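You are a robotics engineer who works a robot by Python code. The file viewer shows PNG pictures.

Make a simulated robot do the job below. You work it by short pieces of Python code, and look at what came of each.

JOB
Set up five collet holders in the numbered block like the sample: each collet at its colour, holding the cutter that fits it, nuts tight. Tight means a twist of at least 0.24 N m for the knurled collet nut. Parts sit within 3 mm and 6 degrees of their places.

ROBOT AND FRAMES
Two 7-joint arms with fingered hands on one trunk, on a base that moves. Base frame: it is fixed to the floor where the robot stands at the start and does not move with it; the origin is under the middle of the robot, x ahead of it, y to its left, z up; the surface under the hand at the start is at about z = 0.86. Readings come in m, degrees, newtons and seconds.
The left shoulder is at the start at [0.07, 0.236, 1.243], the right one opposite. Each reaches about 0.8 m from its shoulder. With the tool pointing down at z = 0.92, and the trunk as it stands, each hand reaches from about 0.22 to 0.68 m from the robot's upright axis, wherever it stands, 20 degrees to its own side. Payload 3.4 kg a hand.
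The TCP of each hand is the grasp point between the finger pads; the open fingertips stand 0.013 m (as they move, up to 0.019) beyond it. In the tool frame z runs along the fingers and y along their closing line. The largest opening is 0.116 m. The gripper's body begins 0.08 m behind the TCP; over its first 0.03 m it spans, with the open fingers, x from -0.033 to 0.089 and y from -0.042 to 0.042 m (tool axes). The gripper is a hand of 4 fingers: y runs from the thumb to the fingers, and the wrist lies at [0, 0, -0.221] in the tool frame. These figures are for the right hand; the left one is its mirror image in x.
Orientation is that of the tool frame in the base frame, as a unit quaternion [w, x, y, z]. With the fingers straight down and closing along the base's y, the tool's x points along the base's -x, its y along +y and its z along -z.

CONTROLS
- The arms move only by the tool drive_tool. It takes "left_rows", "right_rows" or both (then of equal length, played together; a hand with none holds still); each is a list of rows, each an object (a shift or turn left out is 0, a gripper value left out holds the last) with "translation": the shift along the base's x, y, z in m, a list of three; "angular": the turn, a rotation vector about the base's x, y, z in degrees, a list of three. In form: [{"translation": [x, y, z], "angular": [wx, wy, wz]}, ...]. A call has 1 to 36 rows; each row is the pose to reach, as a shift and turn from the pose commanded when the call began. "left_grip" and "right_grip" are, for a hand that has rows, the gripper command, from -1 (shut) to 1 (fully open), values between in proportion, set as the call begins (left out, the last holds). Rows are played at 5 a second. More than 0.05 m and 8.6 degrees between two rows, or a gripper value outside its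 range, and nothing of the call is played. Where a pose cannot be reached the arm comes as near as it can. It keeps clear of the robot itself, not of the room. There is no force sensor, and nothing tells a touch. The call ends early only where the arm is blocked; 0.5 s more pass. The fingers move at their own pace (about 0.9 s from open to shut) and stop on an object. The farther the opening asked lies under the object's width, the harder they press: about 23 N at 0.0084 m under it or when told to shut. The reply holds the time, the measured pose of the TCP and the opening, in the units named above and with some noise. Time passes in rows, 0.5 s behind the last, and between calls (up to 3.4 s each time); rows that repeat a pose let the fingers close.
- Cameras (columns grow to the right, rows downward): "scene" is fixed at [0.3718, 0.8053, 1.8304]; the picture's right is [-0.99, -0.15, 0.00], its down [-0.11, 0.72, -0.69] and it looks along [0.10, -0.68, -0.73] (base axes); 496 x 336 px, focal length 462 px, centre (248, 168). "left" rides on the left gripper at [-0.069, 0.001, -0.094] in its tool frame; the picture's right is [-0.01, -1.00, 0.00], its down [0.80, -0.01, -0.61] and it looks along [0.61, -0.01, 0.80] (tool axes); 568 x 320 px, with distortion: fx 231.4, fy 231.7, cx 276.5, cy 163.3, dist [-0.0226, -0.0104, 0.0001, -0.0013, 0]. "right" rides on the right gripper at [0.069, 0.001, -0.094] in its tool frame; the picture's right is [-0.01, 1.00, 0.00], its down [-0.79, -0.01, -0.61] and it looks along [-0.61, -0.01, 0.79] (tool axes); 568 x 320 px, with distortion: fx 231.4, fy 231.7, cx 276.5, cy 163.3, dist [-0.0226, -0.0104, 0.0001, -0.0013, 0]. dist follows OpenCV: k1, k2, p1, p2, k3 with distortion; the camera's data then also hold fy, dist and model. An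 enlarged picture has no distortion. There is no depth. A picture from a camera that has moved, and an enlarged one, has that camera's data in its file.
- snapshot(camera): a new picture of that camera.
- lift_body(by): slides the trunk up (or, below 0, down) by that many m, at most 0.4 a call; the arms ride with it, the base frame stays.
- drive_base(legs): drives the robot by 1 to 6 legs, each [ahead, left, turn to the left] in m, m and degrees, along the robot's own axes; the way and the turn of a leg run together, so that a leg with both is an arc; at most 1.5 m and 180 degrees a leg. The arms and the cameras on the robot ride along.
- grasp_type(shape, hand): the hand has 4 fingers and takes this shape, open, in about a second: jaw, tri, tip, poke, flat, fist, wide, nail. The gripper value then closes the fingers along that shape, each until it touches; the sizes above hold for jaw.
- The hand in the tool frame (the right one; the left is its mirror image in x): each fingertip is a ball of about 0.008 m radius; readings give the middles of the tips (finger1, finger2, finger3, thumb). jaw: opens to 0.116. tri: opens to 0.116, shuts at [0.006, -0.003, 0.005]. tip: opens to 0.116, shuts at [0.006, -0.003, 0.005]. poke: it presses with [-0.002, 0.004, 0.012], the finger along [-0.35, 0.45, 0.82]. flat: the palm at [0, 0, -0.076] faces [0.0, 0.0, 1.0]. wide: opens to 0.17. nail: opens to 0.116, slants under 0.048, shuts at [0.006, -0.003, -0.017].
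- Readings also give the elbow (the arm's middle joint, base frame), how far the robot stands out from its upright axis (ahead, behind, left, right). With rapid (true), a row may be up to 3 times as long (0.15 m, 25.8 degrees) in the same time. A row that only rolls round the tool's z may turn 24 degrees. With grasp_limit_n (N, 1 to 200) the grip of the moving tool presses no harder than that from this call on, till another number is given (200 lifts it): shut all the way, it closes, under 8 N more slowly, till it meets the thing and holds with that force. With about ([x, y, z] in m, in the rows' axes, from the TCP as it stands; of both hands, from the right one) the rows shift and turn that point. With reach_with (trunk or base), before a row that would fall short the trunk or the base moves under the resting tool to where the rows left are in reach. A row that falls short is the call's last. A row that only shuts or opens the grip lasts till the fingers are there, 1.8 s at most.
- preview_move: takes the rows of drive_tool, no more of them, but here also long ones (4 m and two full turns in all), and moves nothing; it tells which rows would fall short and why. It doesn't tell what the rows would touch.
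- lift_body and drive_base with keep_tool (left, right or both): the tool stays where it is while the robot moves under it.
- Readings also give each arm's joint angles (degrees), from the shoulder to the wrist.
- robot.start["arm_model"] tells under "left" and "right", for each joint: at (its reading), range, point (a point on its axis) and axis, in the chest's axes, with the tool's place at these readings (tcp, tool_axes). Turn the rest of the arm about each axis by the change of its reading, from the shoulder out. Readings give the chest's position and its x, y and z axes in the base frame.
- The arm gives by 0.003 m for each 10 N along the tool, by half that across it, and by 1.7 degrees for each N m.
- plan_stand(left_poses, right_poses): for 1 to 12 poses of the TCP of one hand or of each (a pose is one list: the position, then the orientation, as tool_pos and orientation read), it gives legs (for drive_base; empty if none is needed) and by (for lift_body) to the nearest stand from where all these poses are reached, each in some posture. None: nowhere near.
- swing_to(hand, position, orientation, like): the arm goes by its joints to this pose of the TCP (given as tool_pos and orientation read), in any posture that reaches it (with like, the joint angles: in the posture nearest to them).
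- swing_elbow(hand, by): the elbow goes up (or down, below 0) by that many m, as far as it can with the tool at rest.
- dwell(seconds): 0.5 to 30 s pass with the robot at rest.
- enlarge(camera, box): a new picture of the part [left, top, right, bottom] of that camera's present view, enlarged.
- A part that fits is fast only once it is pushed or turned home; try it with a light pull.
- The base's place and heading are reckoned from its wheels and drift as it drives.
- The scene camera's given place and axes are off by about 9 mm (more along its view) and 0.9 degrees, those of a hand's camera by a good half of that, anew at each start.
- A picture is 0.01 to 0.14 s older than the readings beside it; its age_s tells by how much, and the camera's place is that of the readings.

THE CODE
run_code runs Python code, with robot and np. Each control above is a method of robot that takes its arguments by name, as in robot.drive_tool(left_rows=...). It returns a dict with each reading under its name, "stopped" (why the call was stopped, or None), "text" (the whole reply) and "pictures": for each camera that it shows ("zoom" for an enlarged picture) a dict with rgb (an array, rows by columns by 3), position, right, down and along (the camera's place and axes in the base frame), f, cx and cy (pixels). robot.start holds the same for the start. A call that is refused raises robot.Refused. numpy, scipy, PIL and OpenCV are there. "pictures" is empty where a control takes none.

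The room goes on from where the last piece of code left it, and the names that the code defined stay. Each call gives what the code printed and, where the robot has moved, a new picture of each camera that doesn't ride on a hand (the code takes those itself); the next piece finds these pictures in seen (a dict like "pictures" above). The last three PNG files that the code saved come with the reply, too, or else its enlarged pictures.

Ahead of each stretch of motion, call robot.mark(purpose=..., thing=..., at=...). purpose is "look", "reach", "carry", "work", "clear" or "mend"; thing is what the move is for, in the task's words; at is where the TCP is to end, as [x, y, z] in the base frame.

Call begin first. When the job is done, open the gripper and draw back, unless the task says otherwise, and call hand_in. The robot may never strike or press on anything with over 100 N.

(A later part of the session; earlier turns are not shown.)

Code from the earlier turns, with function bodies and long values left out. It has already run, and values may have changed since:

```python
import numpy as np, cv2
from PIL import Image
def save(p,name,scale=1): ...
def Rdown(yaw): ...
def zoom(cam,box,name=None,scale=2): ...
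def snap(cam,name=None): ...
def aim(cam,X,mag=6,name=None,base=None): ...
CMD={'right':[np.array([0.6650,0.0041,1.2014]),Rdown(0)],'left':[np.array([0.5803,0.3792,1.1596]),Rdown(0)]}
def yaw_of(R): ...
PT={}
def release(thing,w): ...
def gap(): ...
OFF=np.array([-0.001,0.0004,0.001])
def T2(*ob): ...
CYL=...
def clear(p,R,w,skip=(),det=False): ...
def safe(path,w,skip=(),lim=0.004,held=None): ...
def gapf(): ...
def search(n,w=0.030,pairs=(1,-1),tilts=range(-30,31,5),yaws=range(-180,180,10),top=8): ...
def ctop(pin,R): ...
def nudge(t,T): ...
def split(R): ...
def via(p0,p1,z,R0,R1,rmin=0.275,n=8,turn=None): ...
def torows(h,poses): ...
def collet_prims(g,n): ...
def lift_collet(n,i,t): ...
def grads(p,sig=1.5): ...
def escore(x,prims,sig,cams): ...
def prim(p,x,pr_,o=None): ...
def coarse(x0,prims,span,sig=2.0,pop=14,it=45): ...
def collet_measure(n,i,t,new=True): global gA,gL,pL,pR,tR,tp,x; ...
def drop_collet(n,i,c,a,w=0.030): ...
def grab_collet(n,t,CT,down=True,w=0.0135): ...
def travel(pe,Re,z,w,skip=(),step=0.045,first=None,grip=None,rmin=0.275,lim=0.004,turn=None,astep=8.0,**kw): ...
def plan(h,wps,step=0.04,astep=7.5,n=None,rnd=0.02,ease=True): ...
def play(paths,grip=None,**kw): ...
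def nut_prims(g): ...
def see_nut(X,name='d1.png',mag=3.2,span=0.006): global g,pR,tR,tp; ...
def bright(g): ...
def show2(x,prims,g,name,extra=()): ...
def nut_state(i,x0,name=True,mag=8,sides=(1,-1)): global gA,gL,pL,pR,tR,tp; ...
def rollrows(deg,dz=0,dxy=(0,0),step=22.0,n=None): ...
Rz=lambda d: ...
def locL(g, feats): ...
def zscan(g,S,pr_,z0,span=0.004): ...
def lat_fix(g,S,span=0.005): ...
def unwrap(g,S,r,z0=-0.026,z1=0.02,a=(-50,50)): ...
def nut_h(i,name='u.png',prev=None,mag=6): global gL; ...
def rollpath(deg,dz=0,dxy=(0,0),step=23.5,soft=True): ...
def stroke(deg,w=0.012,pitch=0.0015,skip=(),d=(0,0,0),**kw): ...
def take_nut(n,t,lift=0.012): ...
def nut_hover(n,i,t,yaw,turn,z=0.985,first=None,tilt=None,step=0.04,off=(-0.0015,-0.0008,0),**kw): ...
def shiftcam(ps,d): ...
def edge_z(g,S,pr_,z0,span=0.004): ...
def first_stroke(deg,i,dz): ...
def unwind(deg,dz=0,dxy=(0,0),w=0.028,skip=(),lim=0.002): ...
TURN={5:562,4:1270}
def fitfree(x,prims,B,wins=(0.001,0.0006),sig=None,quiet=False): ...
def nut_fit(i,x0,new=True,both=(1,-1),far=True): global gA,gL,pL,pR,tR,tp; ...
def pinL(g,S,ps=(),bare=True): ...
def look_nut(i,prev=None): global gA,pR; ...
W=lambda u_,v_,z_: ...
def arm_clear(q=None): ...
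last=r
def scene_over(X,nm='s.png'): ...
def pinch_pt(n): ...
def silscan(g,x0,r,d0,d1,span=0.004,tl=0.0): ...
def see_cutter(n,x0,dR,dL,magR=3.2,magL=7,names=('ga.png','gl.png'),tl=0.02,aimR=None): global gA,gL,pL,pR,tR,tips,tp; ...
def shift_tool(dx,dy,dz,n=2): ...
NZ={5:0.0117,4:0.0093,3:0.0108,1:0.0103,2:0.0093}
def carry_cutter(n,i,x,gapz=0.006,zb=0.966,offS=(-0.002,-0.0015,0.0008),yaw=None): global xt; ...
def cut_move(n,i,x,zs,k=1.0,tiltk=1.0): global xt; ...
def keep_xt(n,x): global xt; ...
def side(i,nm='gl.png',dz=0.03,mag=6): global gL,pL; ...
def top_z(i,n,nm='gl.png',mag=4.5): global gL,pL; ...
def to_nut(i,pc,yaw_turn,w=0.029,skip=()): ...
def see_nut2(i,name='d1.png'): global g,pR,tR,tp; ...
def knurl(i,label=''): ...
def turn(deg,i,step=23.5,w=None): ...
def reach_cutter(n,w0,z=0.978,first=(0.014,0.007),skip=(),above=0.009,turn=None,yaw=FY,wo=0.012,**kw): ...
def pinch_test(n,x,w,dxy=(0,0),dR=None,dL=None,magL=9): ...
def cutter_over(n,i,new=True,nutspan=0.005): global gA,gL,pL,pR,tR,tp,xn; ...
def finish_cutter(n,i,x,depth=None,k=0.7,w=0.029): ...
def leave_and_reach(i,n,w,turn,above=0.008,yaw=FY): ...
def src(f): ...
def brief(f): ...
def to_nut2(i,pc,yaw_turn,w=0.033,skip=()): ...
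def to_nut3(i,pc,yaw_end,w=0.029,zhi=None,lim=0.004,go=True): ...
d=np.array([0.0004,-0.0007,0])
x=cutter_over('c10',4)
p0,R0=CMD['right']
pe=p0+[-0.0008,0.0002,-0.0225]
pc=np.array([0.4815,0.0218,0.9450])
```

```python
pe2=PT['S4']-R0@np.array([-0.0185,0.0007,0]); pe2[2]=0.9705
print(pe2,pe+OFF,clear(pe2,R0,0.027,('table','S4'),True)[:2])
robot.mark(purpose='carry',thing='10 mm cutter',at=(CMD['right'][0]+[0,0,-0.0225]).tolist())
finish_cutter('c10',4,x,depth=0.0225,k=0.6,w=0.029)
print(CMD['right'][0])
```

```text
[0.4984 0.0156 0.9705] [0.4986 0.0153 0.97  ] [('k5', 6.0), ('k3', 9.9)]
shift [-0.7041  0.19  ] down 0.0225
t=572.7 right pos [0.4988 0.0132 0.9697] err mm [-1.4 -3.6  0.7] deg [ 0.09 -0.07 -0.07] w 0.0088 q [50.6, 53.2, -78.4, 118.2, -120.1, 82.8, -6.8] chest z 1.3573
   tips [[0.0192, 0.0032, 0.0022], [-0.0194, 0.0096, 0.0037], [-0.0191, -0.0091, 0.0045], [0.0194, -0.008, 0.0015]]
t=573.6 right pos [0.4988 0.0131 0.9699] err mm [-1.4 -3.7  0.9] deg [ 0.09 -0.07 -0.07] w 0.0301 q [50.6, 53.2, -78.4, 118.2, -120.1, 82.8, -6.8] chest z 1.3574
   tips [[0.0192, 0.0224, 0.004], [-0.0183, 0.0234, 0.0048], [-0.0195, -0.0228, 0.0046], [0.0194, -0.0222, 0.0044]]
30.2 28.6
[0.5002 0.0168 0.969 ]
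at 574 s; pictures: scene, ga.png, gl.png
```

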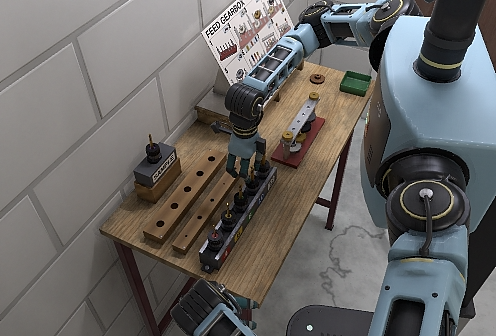

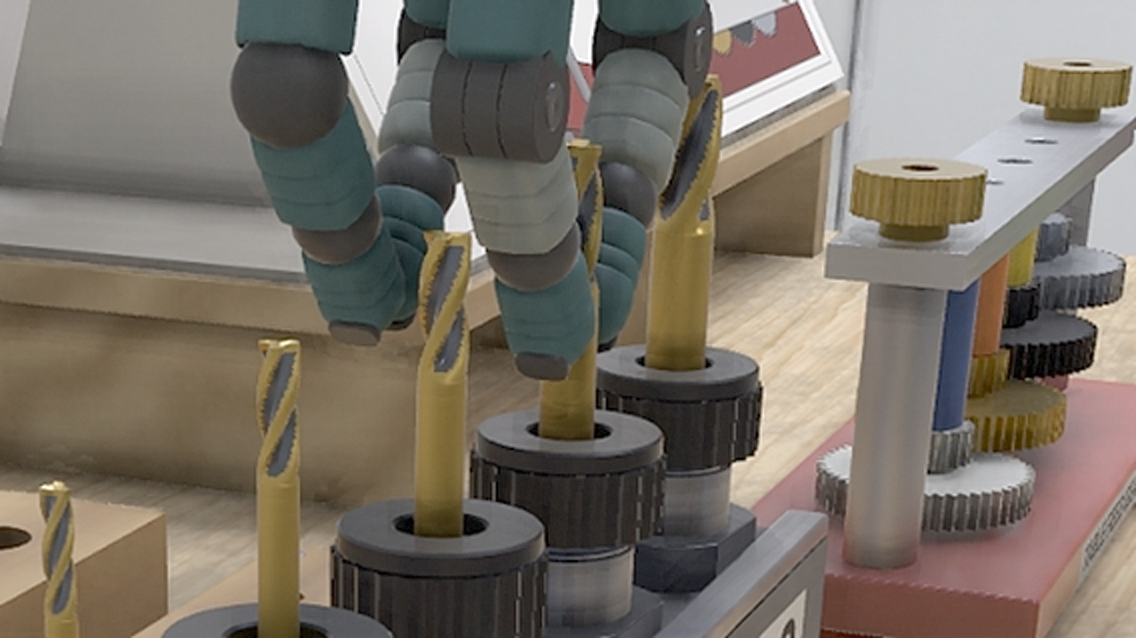

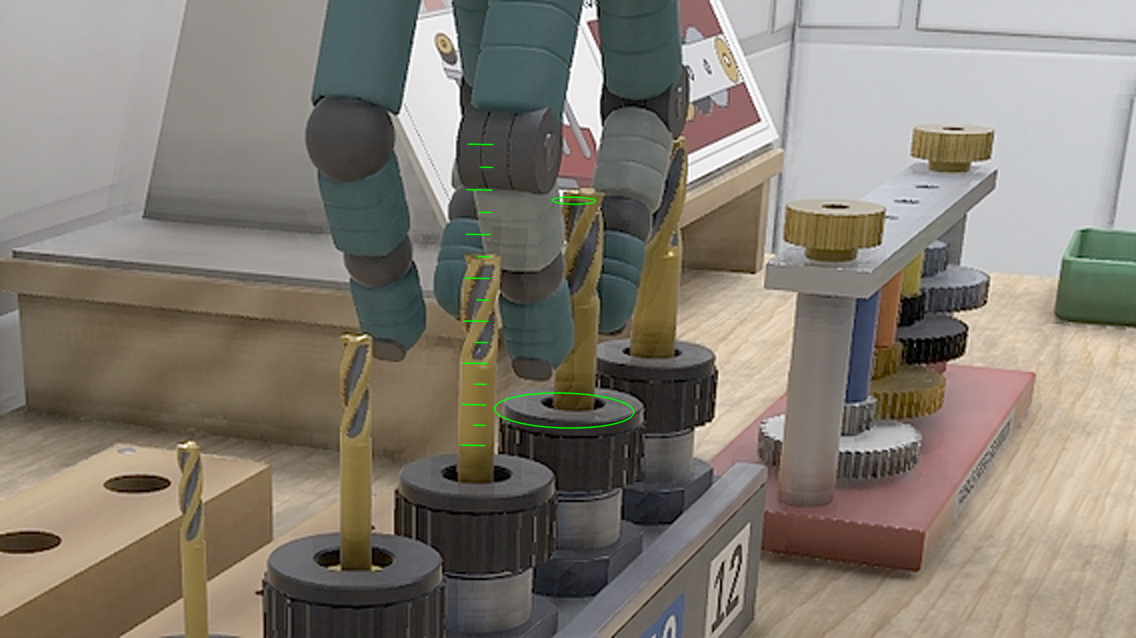

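```python
p0,R0=CMD['right']; pc=np.array([0.4822,0.0220,0.9450]); y0=yaw_of(R0)
path=[(np.r_[p0[:2]+(pc-p0)[:2]*k,z],Rz(yw-y0)@R0) for k,z,yw in ((0.3,0.976,159.5),(0.75,0.982,153),(1,0.984,144.7),(1,0.984,136.4),(1,0.981,128.1),(1,0.973,119.8),(1,0.96,116),(1,0.9495,116),(1,0.945,116))]
print([(clear(p+OFF,R,0.029,('table','S4'),True)[0]) for p,R in path])
safe(path,0.029,('table','S4'),0.004)
robot.mark(purpose='reach',thing='collet nut',at=pc.tolist())
r=play({'right':path},grasp_limit_n=200)
print(yaw_of(CMD['right'][1]),gapf(),gap())
t=see_nut2(4)
side(4,'gl.png')
```

```text
[('k5', 9.4), ('k4', 13.1), ('k5', 9.5), ('k5', 7.8), ('k5', 7.3), ('k5', 8.3), ('k5', 9.0), ('S5', 7.1), ('S5', 5.9)]
clearance (0.005900000000000001, 'S5', array([0.482, 0.022, 0.945])) rows 9
t=575.8 right pos [0.4812 0.0197 0.9466] err mm [-1.  -2.3  1.6] deg [ 0.04  0.14 -0.27] w 0.0301 q [42.4, 52.0, -74.9, 118.6, -125.9, 83.1, 39.0] chest z 1.3569
   tips [[0.0192, 0.0224, 0.004], [-0.0183, 0.0234, 0.0048], [-0.0191, -0.0218, 0.0052], [0.0194, -0.0222, 0.0044]]
115.99999999999999 29.2 28.6
in tool [-0.26  0.67 -1.66] base corr [-0.34  0.57]
at 576 s; pictures: scene, d1.png, gl.png
```

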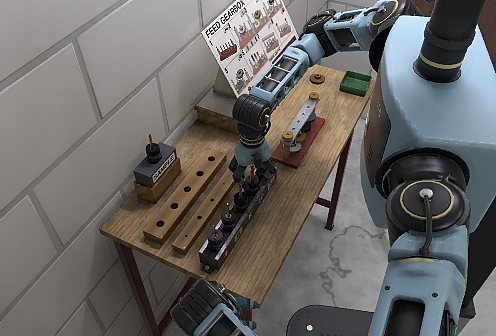

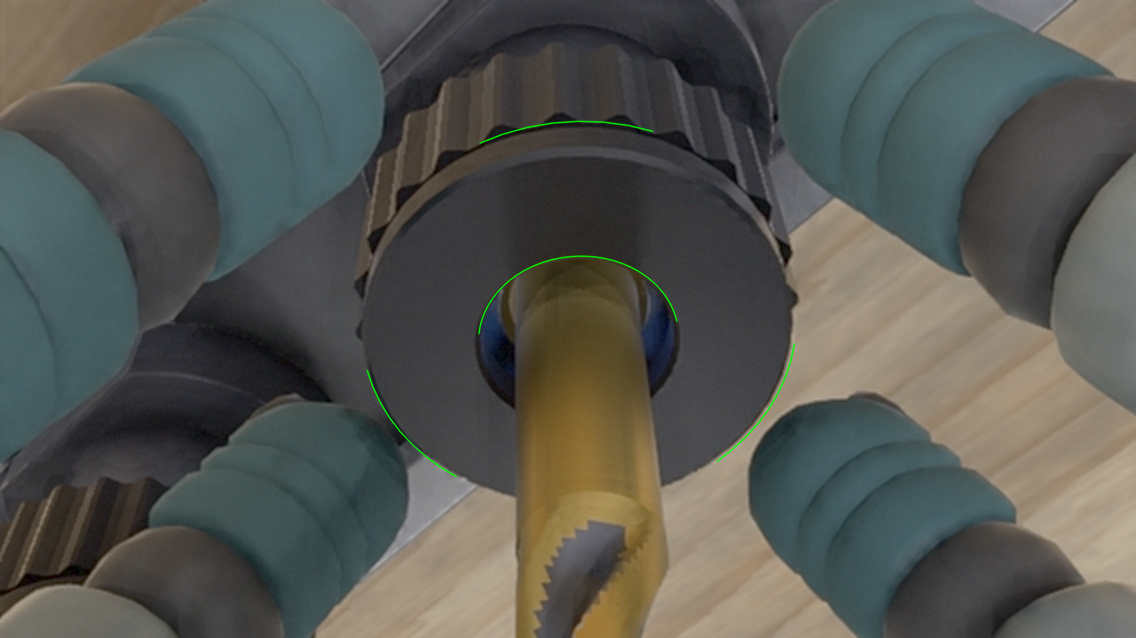

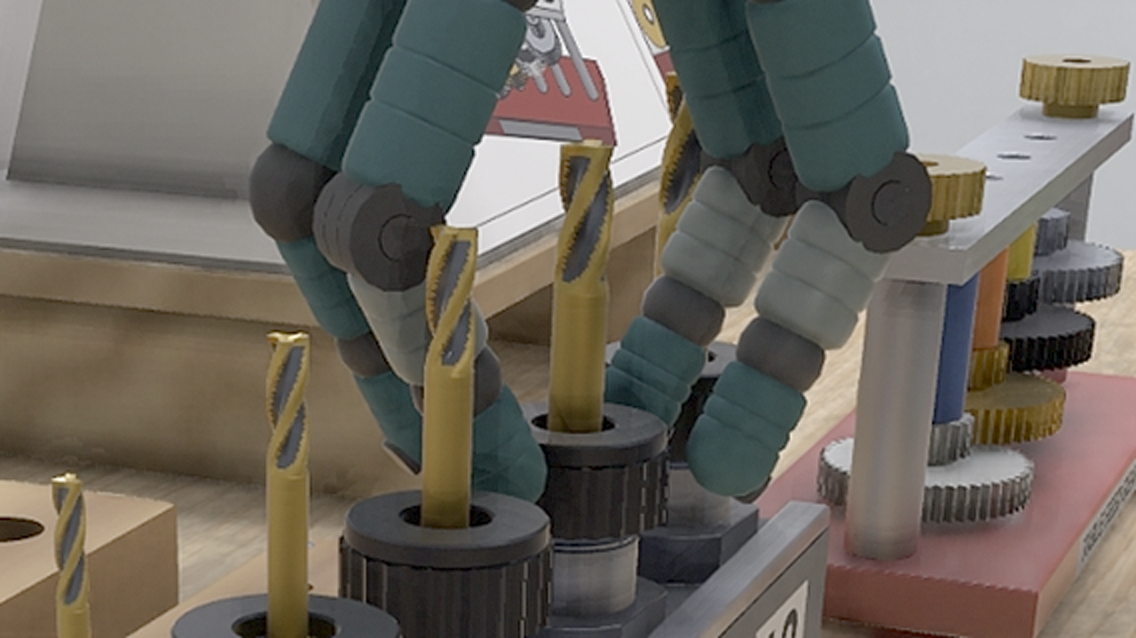

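```python
strips=[]
r=stroke(92,w=0.012,skip=('S4',),d=(-0.0002,0.0003,-0.0005)); TURN[4]+=92
print(gapf(),gap(),yaw_of(CMD['right'][1]),TURN)
print(knurl(4,str(TURN[4])))
NZ[4]=0.0089
t=see_nut2(4,'d0.png')
r=unwind(94,dz=0,w=0.030,skip=('S4',),lim=0.0038)
print(gapf(),gap(),yaw_of(CMD['right'][1]))
t=see_nut2(4)
```

```text
clearance (0.0068, 'k5', array([0.482, 0.022, 0.944])) rows 7
t=578.5 right pos [0.4802 0.0202 0.9463] err mm [-1.8 -2.1  2.2] deg [ 0.06  0.26 -0.35] w 0.0135 q [30.2, 48.6, -61.3, 118.3, -130.9, 88.9, 126.4] chest z 1.3574
   tips [[0.0198, 0.0125, 0.0034], [-0.0188, 0.0114, 0.0037], [-0.0188, -0.0116, 0.0034], [0.019, -0.012, 0.0031]]
7.0 8.5 23.999999999999996 {5: 1557, 4: 1362, 1: 1532, 3: 1537, 2: 1549}
-0.34637030042597794
in tool [ 0.37  0.31 -1.35] base corr [ 0.14 -0.26]
clearance (0.0047, 'S5', array([0.482, 0.022, 0.944])) rows 6
t=580.9 right pos [0.4811 0.02   0.945 ] err mm [-0.9 -2.3  0.9] deg [-0.08 -0.06 -0.01] w 0.0301 q [42.3, 51.5, -75.1, 118.3, -126.3, 83.1, 37.0] chest z 1.3572
   tips [[0.0187, 0.0233, 0.0042], [-0.0189, 0.0233, 0.0047], [-0.0192, -0.0239, 0.0039], [0.0197, -0.0234, 0.0055]]
31.2 30.7 117.99999999999999
in tool [ 1.12  1.1  -3.14] base corr [-0.08 -0.86]
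at 581 s; pictures: scene, k.png, d0.png, d1.png
```

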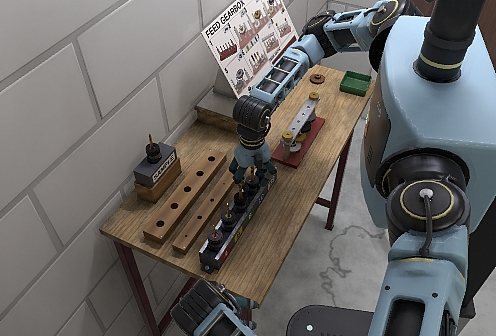

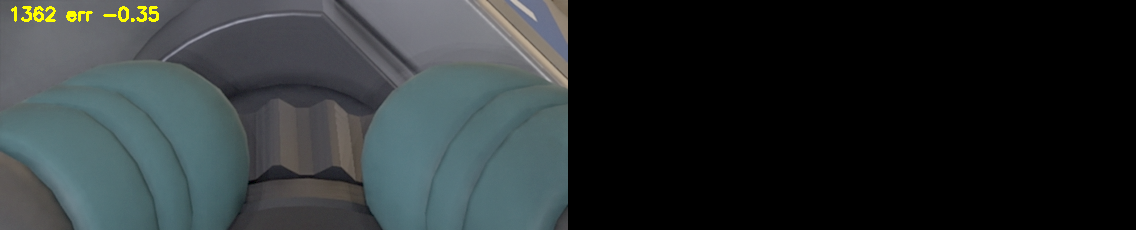

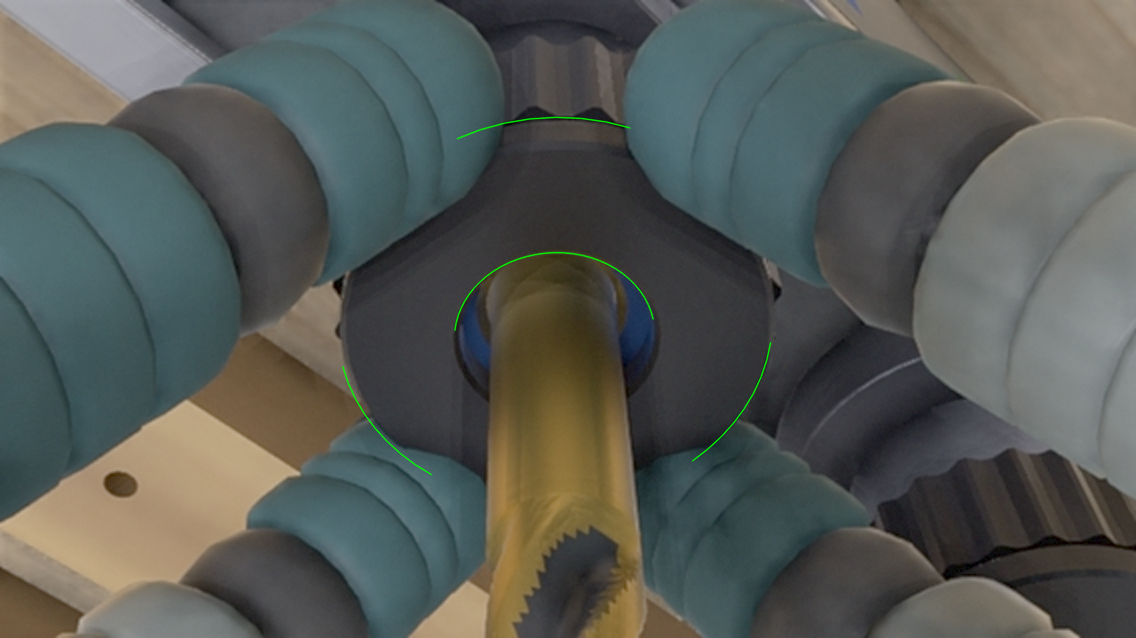

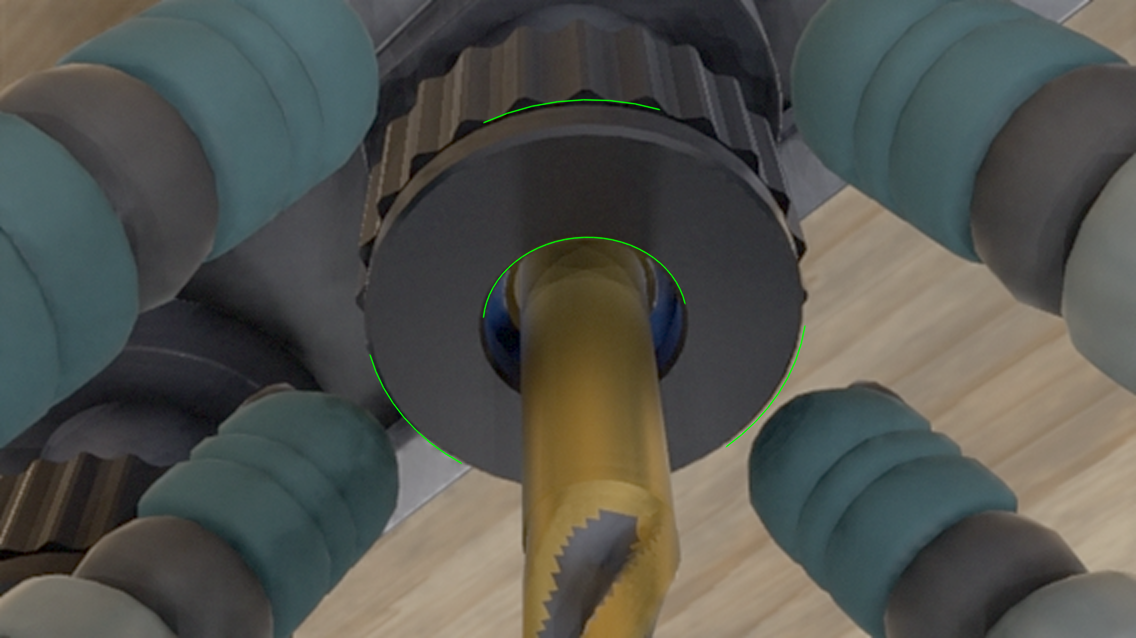

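```python
r=stroke(94,w=0.012,skip=('S4',),d=(0,-0.0002,0)); TURN[4]+=94
print(gapf(),gap(),yaw_of(CMD['right'][1]),TURN)
e=knurl(4,str(TURN[4])); print(e)
NZ[4]=0.0085
if e<0.6:
    r=unwind(94,dz=-0.0002,w=0.030,skip=('S4',),lim=0.0038)
    print(gapf(),gap(),yaw_of(CMD['right'][1]))
    t=see_nut2(4)
```

```text
clearance (0.0067, 'k5', array([0.482, 0.022, 0.944])) rows 7
t=583.3 right pos [0.4809 0.0195 0.9454] err mm [-1.1 -2.6  1.7] deg [-0.03  0.12 -0.21] w 0.0129 q [29.7, 48.6, -61.1, 118.3, -131.3, 88.8, 126.2] chest z 1.358
   tips [[0.0185, 0.0128, 0.0042], [-0.0188, 0.0142, 0.0049], [-0.0185, -0.014, 0.0038], [0.0192, -0.0129, 0.004]]
12.2 9.7 23.999999999999996 {5: 1557, 4: 1456, 1: 1532, 3: 1537, 2: 1549}
-0.210780792109545
clearance (0.0044, 'S5', array([0.482, 0.022, 0.944])) rows 6
t=585.8 right pos [0.4813 0.0197 0.9447] err mm [-0.7 -2.4  1.2] deg [-0.06  0.2  -0.01] w 0.03 q [42.1, 51.4, -74.9, 117.9, -126.2, 83.1, 36.8] chest z 1.3578
   tips [[0.0184, 0.023, 0.004], [-0.019, 0.0221, 0.0046], [-0.0191, -0.023, 0.0052], [0.0194, -0.0233, 0.0049]]
29.1 30.3 117.99999999999999
in tool [ 0.57  1.69 -3.64] base corr [-0.86 -0.66]
at 586 s; pictures: scene, k.png, d1.png
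```

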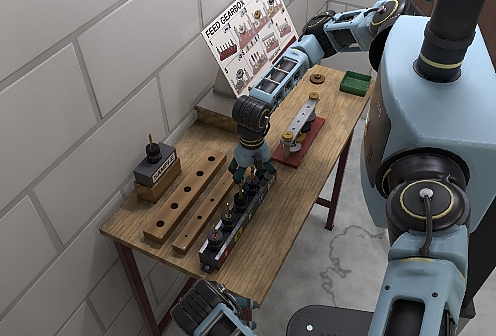

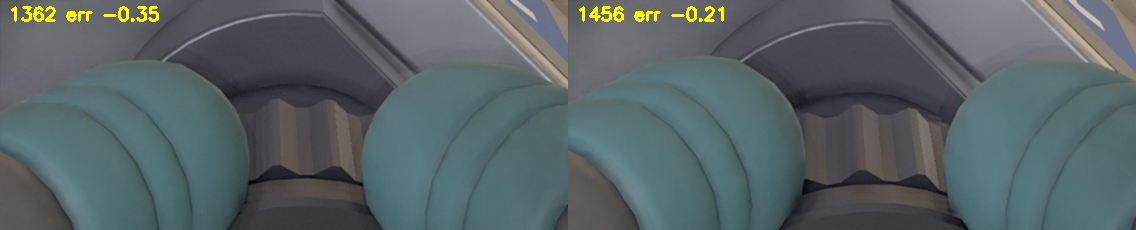

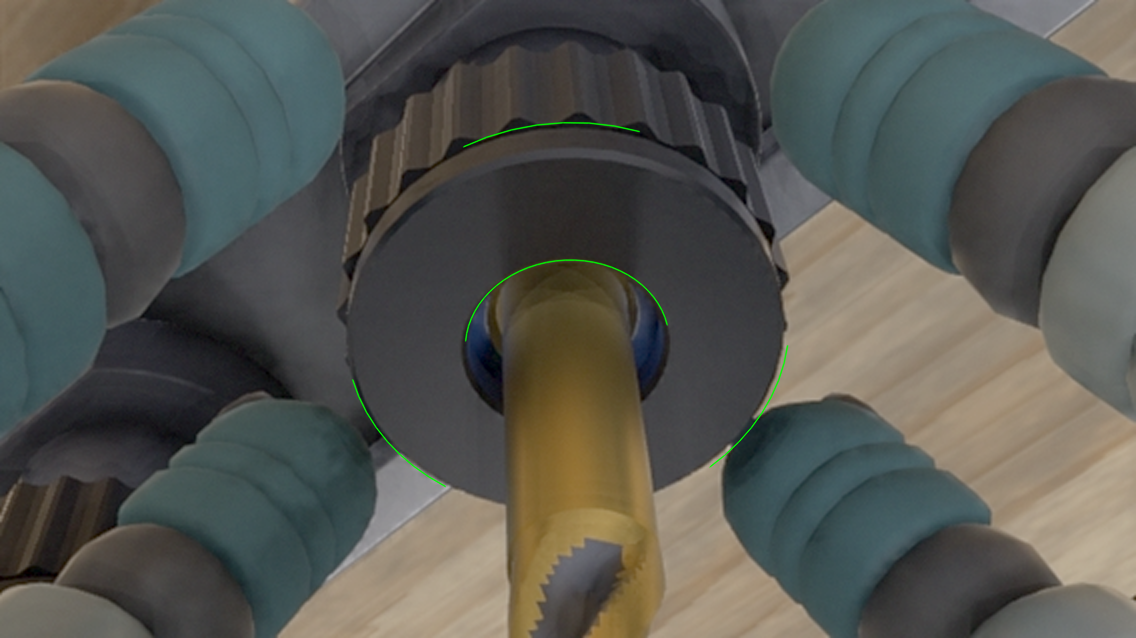

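```python
r=stroke(72,w=0.008,skip=('S4',),d=(-0.0005,-0.0003,0)); TURN[4]+=72
print(gapf(),gap(),yaw_of(CMD['right'][1]),TURN)
e=knurl(4,str(TURN[4])); print(e)
```

```text
clearance (0.0072, 'k5', array([0.482, 0.022, 0.944])) rows 7
t=588.4 right pos [0.4798 0.0213 0.9449] err mm [-1.7 -0.5  1.7] deg [-0.15  0.05  0.26] w 0.014 q [32.9, 49.6, -64.7, 118.4, -130.1, 87.3, 105.2] chest z 1.3581
   tips [[0.0188, 0.0109, 0.0015], [-0.019, 0.0099, 0.0024], [-0.0188, -0.0108, 0.003], [0.0196, -0.009, 0.002]]
4.7 3.9 45.99999999999999 {5: 1557, 4: 1528, 1: 1532, 3: 1537, 2: 1549}
0.2618991224295038
at 588 s; pictures: scene, k.png
```

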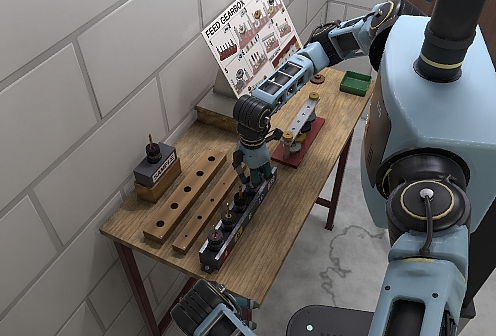

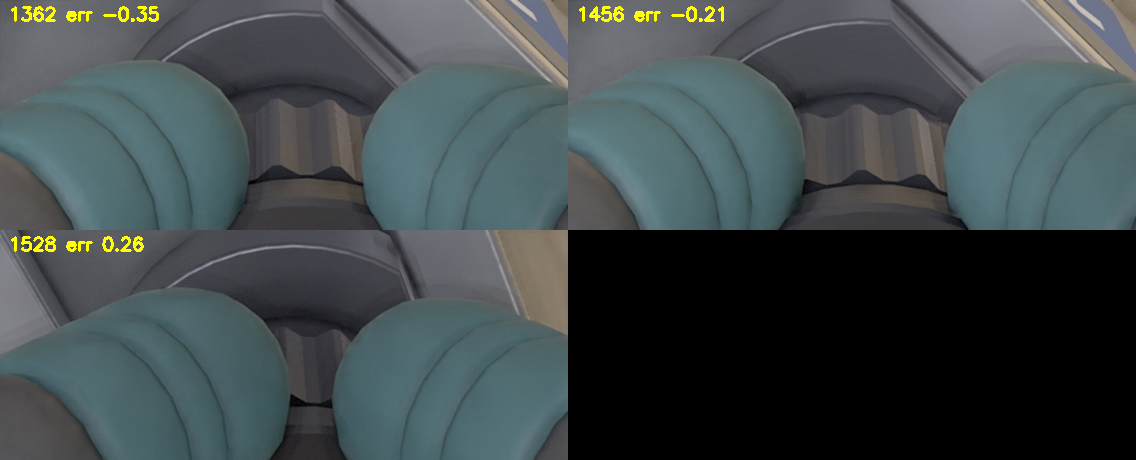

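```python
print(clear(CMD['right'][0]+OFF,Rdown(23),0.008,('table','S4'),True)[:2],clear(CMD['right'][0]+OFF,Rdown(23),0.029,('table','S4'),True)[:2])
r=turn(23,4); print(gapf(),gap(),TURN,yaw_of(CMD['right'][1])); print(knurl(4,str(TURN[4])))
```

```text
[('k5', 5.7), ('k4', 8.6)] [('S5', 3.8), ('k5', 5.1)]
t=589.3 right pos [0.4799 0.0213 0.9449] err mm [-1.6 -0.5  1.8] deg [ 0.02 -0.1   0.77] w 0.0141 q [29.4, 48.7, -60.9, 118.7, -131.7, 88.8, 126.2] chest z 1.3587
   tips [[0.0188, 0.0109, 0.0015], [-0.019, 0.0099, 0.0024], [-0.019, -0.0085, 0.0027], [0.0201, -0.0097, 0.0023]]
2.4 4.6 {5: 1557, 4: 1551, 1: 1532, 3: 1537, 2: 1549} 22.99999999999999
0.76538075445574
at 589 s; pictures: scene, k.png
```

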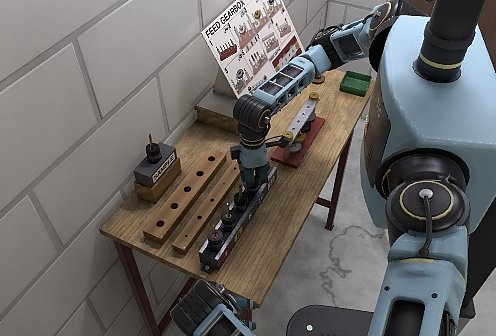

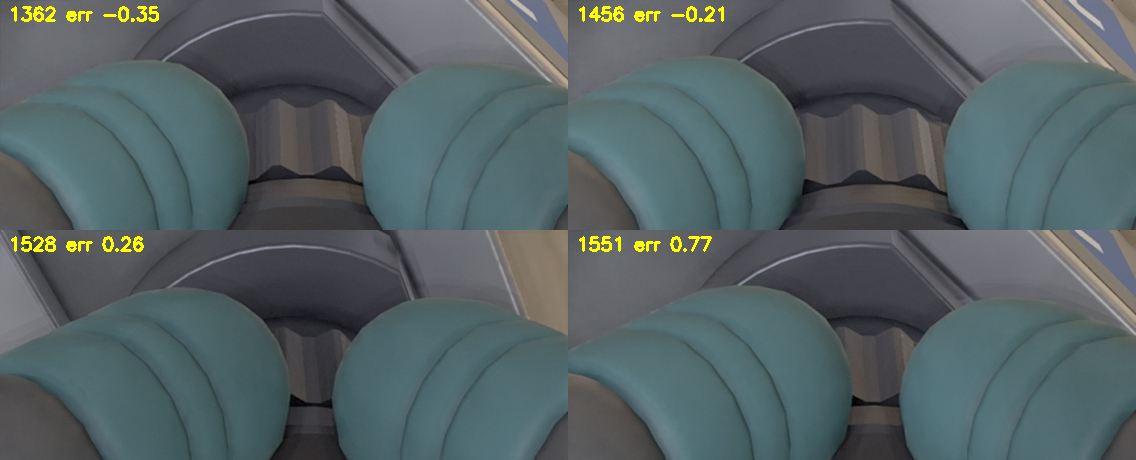

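```python
r=release('collet nut',0.029); print(gapf(),gap())
print(knurl(4,'open'))
NZ[4]=0.008; CYL['S4']=(*CYL['S4'][:3],0.9458)
brief(nut_h)
```

```text
t=590.7 right pos [0.4802 0.0192 0.9459] err mm [-1.3 -2.6  2.8] deg [ 0.09  0.15 -0.16] w 0.029 q [29.2, 48.6, -60.7, 118.6, -131.7, 89.0, 127.1] chest z 1.3585
   tips [[0.019, 0.0227, 0.0043], [-0.0188, 0.0232, 0.005], [-0.0196, -0.0221, 0.0049], [0.0183, -0.0225, 0.005]]
29.3 29.2
-0.15524984122785046
nut_h 
1: 
3: PT 'S%d' i % [] =>S snap 'left' call1 =>pL aim 'left' S b0 (0, 0, 0.004) LIST_EXTEND - mag, pL ('base',) call4 =>gL 
4: b0 =>ims 
5: prev to L1 prev b1 to L2 b0 gL b1 + to L6 =>g 
6: lat_fix g, S call2 =>d 
7: (0.0123, 0.0177) to L5 =>r_, ims append unwrap g, S d + r_ (-65, 65) ('a',) call4 1 [] call1 to L4 to L3 
5: 
8: np concatenate ims 1 call2 =>im 255 im 255 / 0.6 ** * astype np uint8 call1 =>im cv2 resize im None 2 1.5 ('fx', 'fy') call4 =>im 
9: range -25 20 1 call3 to L13 =>z 
10: int 0.02 z 1000 / - 0.0001 / 1.5 * call1 =>y, z 5 % 0 bool(==) to L8 8 to L9 3 =>L 
11: z 5 % 0 bool(==) to L10 cv2 putText im str z call1 14 y 4 + b2 0 0.45 (255, 0, 0) call6 
12: range 0 len ims call1 1 + call2 to L12 =>k cv2 line im 240 k * L - y b2 240 k * L + y b2 (255, 0, 0) call4 to L11 to L7 
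9: 
13: Image fromarray im call1 save name call1 None
at 591 s; pictures: scene, k.png
```

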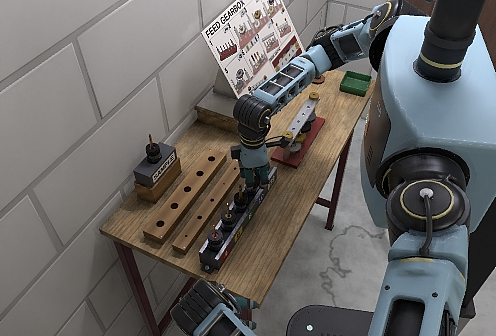

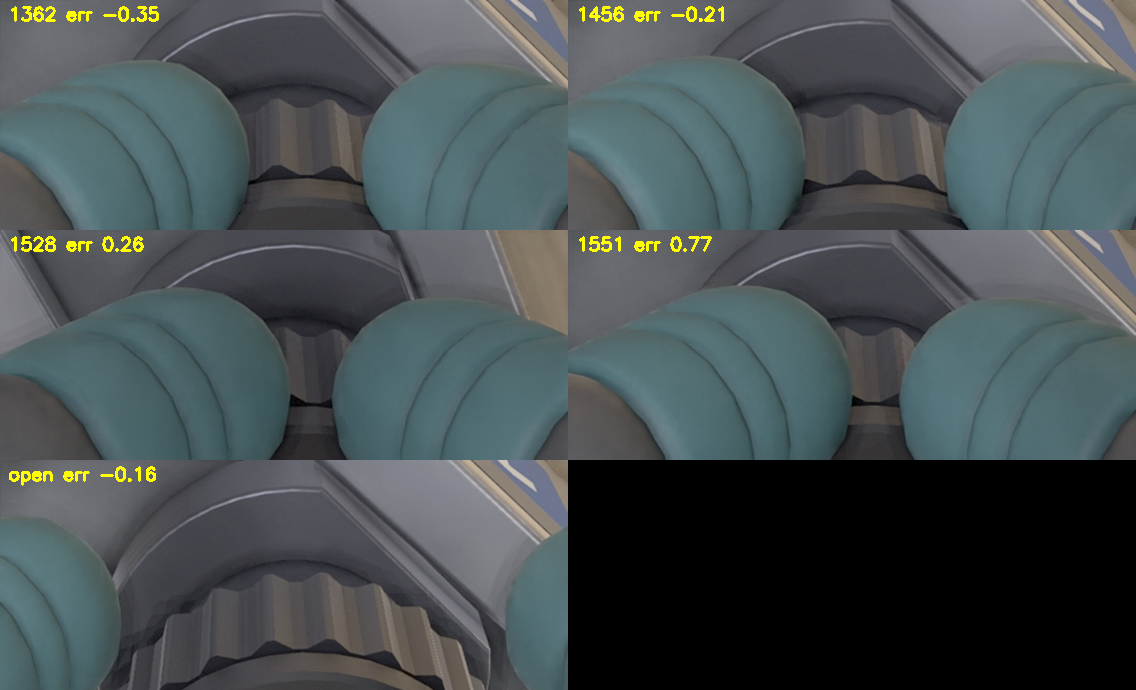

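```python
r=unwind(23,dz=0,w=0.029,skip=('S4',),lim=0.0035)
print(gapf(),gap(),yaw_of(CMD['right'][1])); print(knurl(4,'open'))
r=stroke(16,w=0.008,skip=('S4',)); TURN[4]+=16
print(gapf(),gap(),yaw_of(CMD['right'][1]),TURN)
e=knurl(4,str(TURN[4])); print(e)
```

```text
clearance (0.0037, 'S5', array([0.482, 0.022, 0.943])) rows 3
t=591.9 right pos [0.4803 0.019  0.9459] err mm [-1.2 -2.8  2.8] deg [ 0.02  0.25 -0.1 ] w 0.0288 q [32.5, 49.6, -64.3, 118.4, -130.1, 87.5, 105.3] chest z 1.3585
   tips [[0.0189, 0.0226, 0.0048], [-0.0188, 0.0232, 0.005], [-0.0196, -0.0221, 0.0049], [0.0183, -0.0225, 0.005]]
29.3 29.1 45.999999999999986
-0.09909665993833533
clearance (0.009, 'S5', array([0.482, 0.022, 0.943])) rows 4
t=593.9 right pos [0.4805 0.0196 0.9458] err mm [-1.  -2.2  2.7] deg [0.19 0.18 0.27] w 0.0142 q [31.2, 49.2, -62.8, 118.5, -130.6, 88.0, 120.3] chest z 1.3583
   tips [[0.0191, 0.0092, 0.0024], [-0.0186, 0.0112, 0.0027], [-0.0189, -0.0112, 0.0027], [0.02, -0.0094, 0.001]]
6.4 2.6 29.999999999999993 {5: 1557, 4: 1567, 1: 1532, 3: 1537, 2: 1549}
0.26904975395604835
at 594 s; pictures: scene, k.png
```

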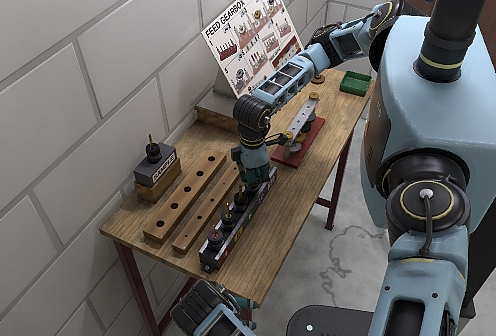

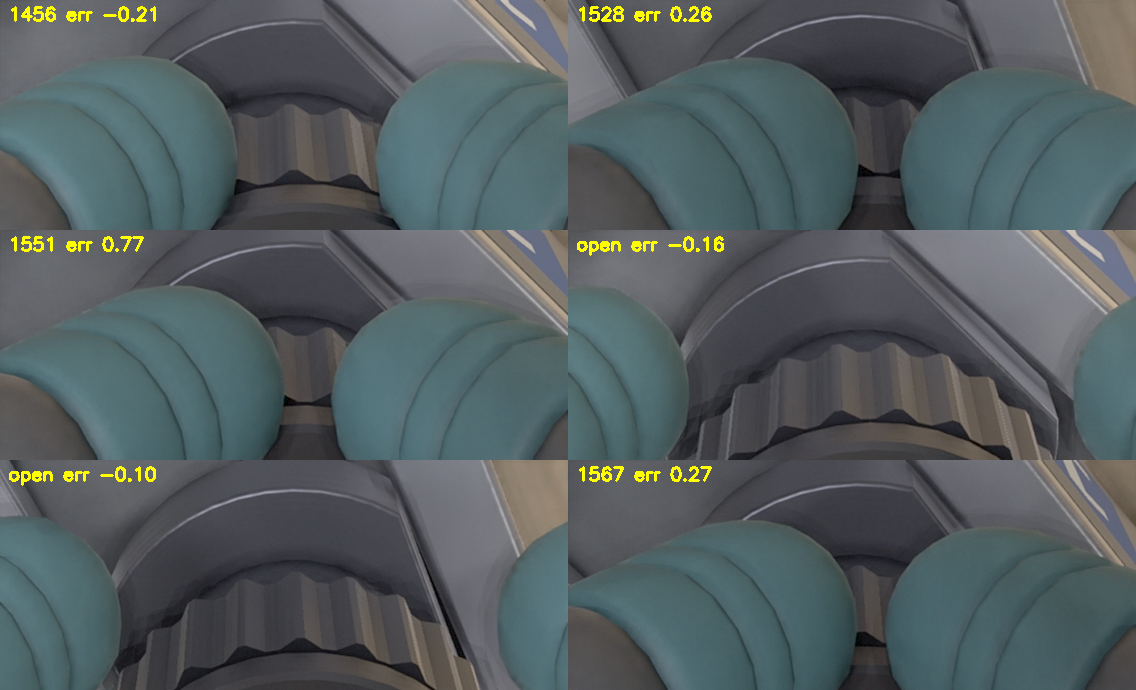

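```python
def kpics():
    pR_=snap('right'); gr=zoom('right',[250,96,322,136]); pL_=snap('left'); gl_=aim('left',PT['S4']+[0,0,-0.002],14,base=pL_)
    f=lambda g:np.clip((g['rgb']/255.)**0.55*255,0,255).astype('uint8')
    return np.concatenate([cv2.resize(f(gr),(568,320)),cv2.resize(f(gl_),(568,320))],1)
ka=kpics()
r=turn(7,4); print(gapf(),gap(),TURN,yaw_of(CMD['right'][1])); print(knurl(4,str(TURN[4])))
kb=kpics()
Image.fromarray(np.concatenate([ka,kb],0)).save('kk.png')
```

```text
t=594.7 right pos [0.4804 0.0195 0.946 ] err mm [-1.1 -2.3  3. ] deg [0.22 0.06 1.24] w 0.0133 q [30.2, 49.0, -61.7, 118.6, -131.1, 88.4, 126.0] chest z 1.3582
   tips [[0.0189, 0.0087, 0.0029], [-0.0186, 0.0112, 0.0027], [-0.0189, -0.0112, 0.0027], [0.0184, -0.009, 0.0013]]
6.4 1.7 {5: 1557, 4: 1574, 1: 1532, 3: 1537, 2: 1549} 22.99999999999999
1.2375218334427023
at 595 s; pictures: scene, k.png, kk.png
```

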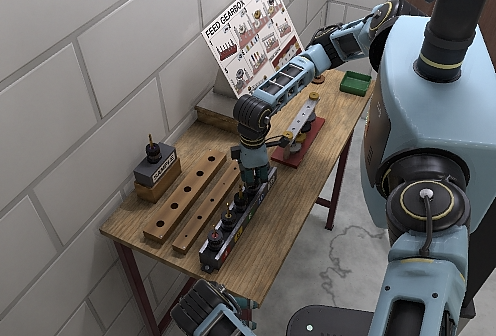

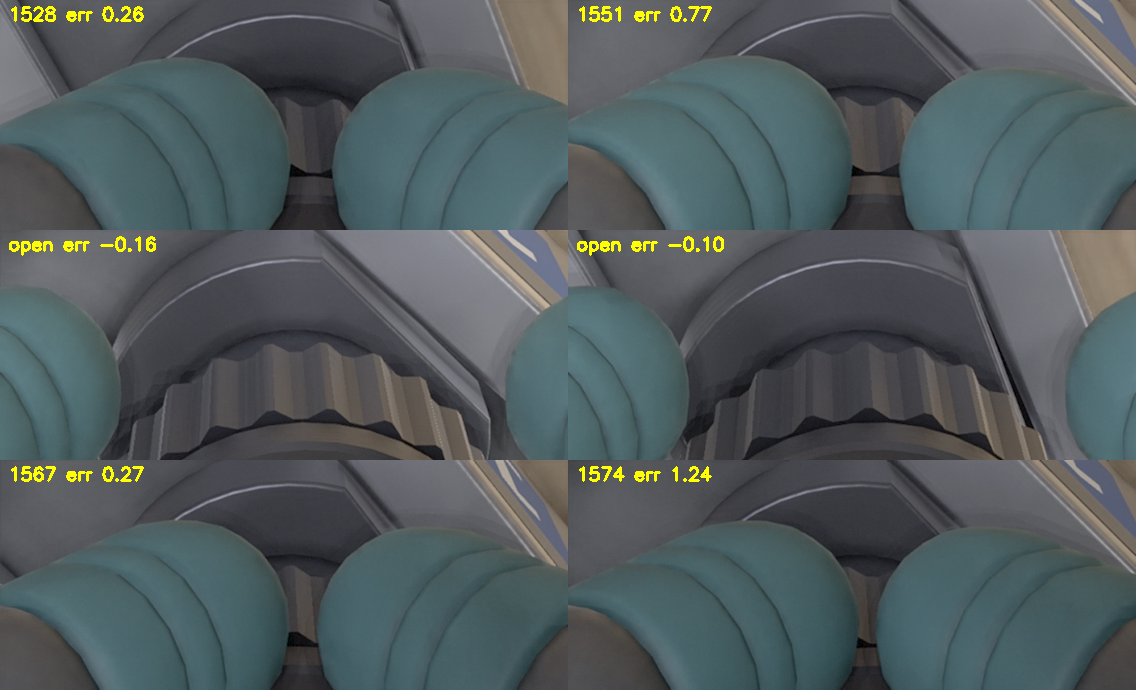

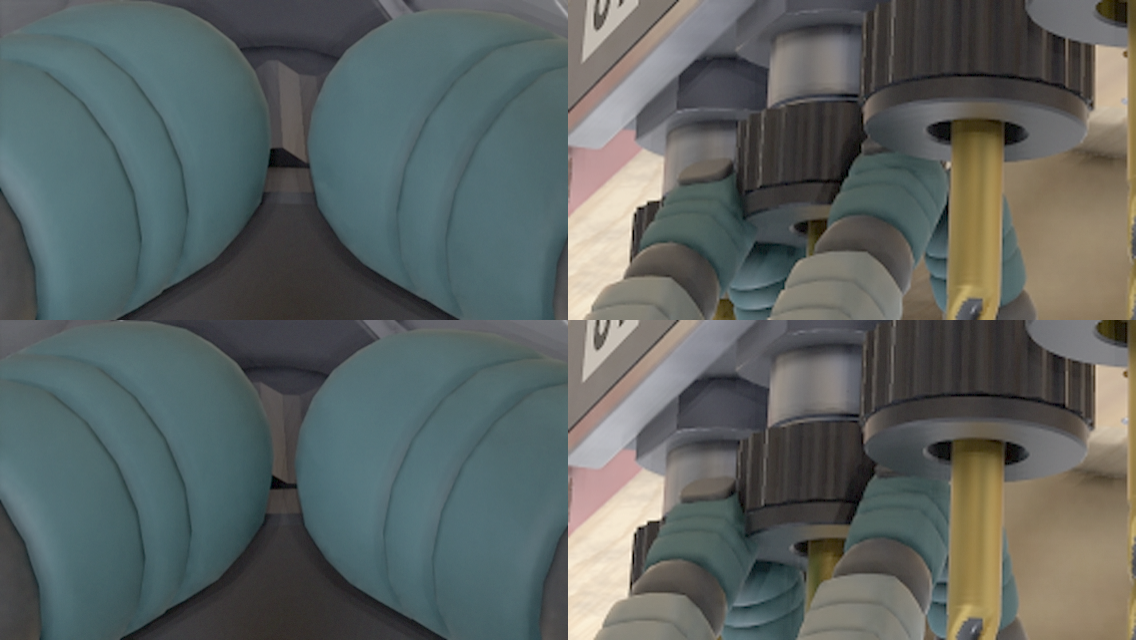

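```python
r=release('collet nut',0.029); print(gapf(),gap()); print(knurl(4,'open'))
print(robot.start['arm_model']['right'] if False else [j['range'] for j in robot.start['arm_model']['right']['joints']] if 'joints' in robot.start['arm_model']['right'] else robot.start['arm_model']['right'].keys())
p0,R0=CMD['right']
for tgt in ([0.44,-0.06,1.10],[0.47,-0.10,1.10],[0.42,-0.12,1.10]):
    rows=[{'translation':[0,0,0.09],'angular':[0,0,25]},{'translation':(np.array(tgt)-p0).tolist(),'angular':[0,0,40]}]
    print(tgt,robot.preview_move(right_rows=rows)['text'][:600])
print({k:last[k] for k in last if k.startswith('left') and 'tip' not in k})
```

```text
t=595.9 right pos [0.4807 0.0188 0.9464] err mm [-0.8 -3.   3.4] deg [ 0.2   0.17 -0.04] w 0.0316 q [30.1, 48.9, -61.5, 118.5, -131.0, 88.6, 127.1] chest z 1.3583
   tips [[0.0192, 0.0238, 0.0046], [-0.018, 0.0228, 0.0042], [-0.0187, -0.0229, 0.0039], [0.019, -0.0227, 0.0041]]
29.7 30.5
-0.04291432690341641
dict_keys(['at', 'range', 'point', 'axis', 'slides', 'tcp', 'tool_axes'])
[0.44, -0.06, 1.1] every row is in reach
right fingertips at the last pose, as now bent (base frame): [[0.409, -0.068, 1.097], [0.427, -0.035, 1.097], [0.468, -0.056, 1.097], [0.451, -0.089, 1.097]]
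[0.47, -0.1, 1.1] every row is in reach
right fingertips at the last pose, as now bent (base frame): [[0.439, -0.108, 1.097], [0.457, -0.075, 1.097], [0.498, -0.096, 1.097], [0.481, -0.129, 1.097]]
[0.42, -0.12, 1.1] every row is in reach
right fingertips at the last pose, as now bent (base frame): [[0.389, -0.128, 1.097], [0.407, -0.095, 1.097], [0.448, -0.116, 1.097], [0.431, -0.149, 1.097]]
{'left_tool_pos': [0.4893, 0.4232, 1.0142], 'left_orientation': [0.147, 0.719, -0.66, 0.16], 'left_grip_width': 0.1159, 'left_shape': 'jaw', 'left_joint angles': [73.8, 81.7, -101.0, 123.1, -87.2, 51.1, 39.4], 'left_elbow': [0.2604, 0.6932, 1.3342]}
at 596 s; pictures: scene, k.png
```

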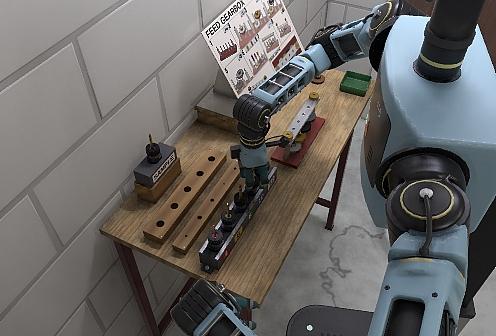

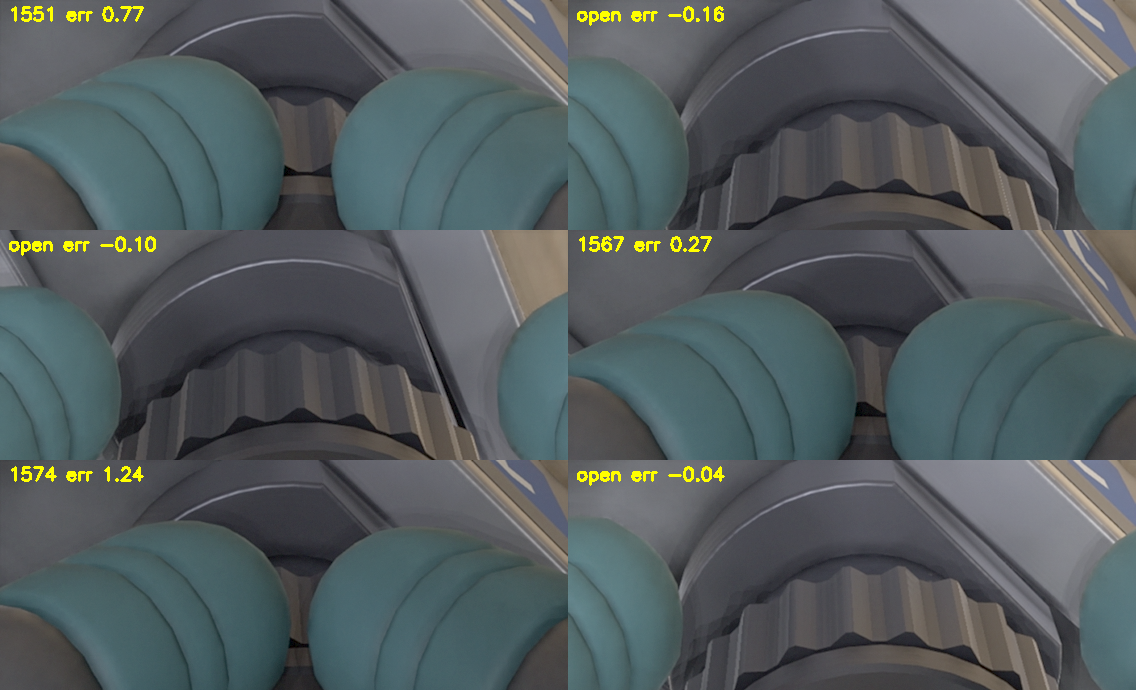

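```python
p0,R0=CMD['right']
path=[(p0+[0,0,z],Rz(a)@R0) for z,a in ((0.004,4),(0.014,12),(0.034,20),(0.062,28),(0.088,34),(0.1,37))]
print([(clear(p+OFF,R,0.031,('table','S4'),True)[0]) for p,R in path])
safe(path,0.031,('table','S4'),0.003)
pe=np.array([0.44,-0.06,1.10])
robot.mark(purpose='clear',thing='collet holders',at=pe.tolist())
r=play({'right':path})
ptop=snap('right')
p1,R1=CMD['right']
path=[(p1+(pe-p1)*np.array([f,f,g_]),Rz(5*f)@R1) for f,g_ in ((0.05,0.25),(0.25,0.6),(0.55,0.85),(0.85,0.97),(1,1))]
safe(path,0.116,('table',),0.01)
r=play({'right':path},{'right':1.0})
pL=snap('left'); pR=snap('right')
save(ptop,'top.png',2); save(pR,'r.png',2)
g=aim('left',PT['S3']+[0,0,0.0],3.2,base=pL); Image.fromarray(g['rgb'][::-1,::-1]).resize((1136,640),Image.BICUBIC).save('l.png')
```

```text
[('S5', 5.4), ('S5', 10.2), ('k4', 16.7), ('k4', 17.1), ('k4', 31.7), ('k4', 41.7)]
clearance (0.0050999999999999995, 'S5', array([0.482, 0.022, 0.945])) rows 6
t=597.6 right pos [0.4806 0.0184 1.0442] err mm [-0.9 -3.4  1.2] deg [0.11 0.04 0.  ] w 0.0307 q [42.2, 52.7, -58.8, 128.8, -117.0, 99.0, 96.1] chest z 1.3582
   tips [[0.019, 0.0228, 0.0035], [-0.0193, 0.0218, 0.004], [-0.0187, -0.0229, 0.0039], [0.019, -0.0227, 0.0041]]
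clearance (0.0687, 'k5', array([0.48, 0.02, 1.05])) rows 5
t=599.0 right pos [ 0.4379 -0.0623  1.1021] err mm [-2.1 -2.3  2.1] deg [-0.21 -0.3   0.19] w 0.116 q [39.4, 79.7, -46.5, 142.7, -100.4, 92.2, 84.4] chest z 1.3586
   tips [[0.0187, 0.0665, 0.005], [-0.0183, 0.0658, 0.0049], [-0.0183, -0.0666, 0.005], [0.0183, -0.0648, 0.0049]]
at 599 s; pictures: scene, top.png, r.png, l.png
```

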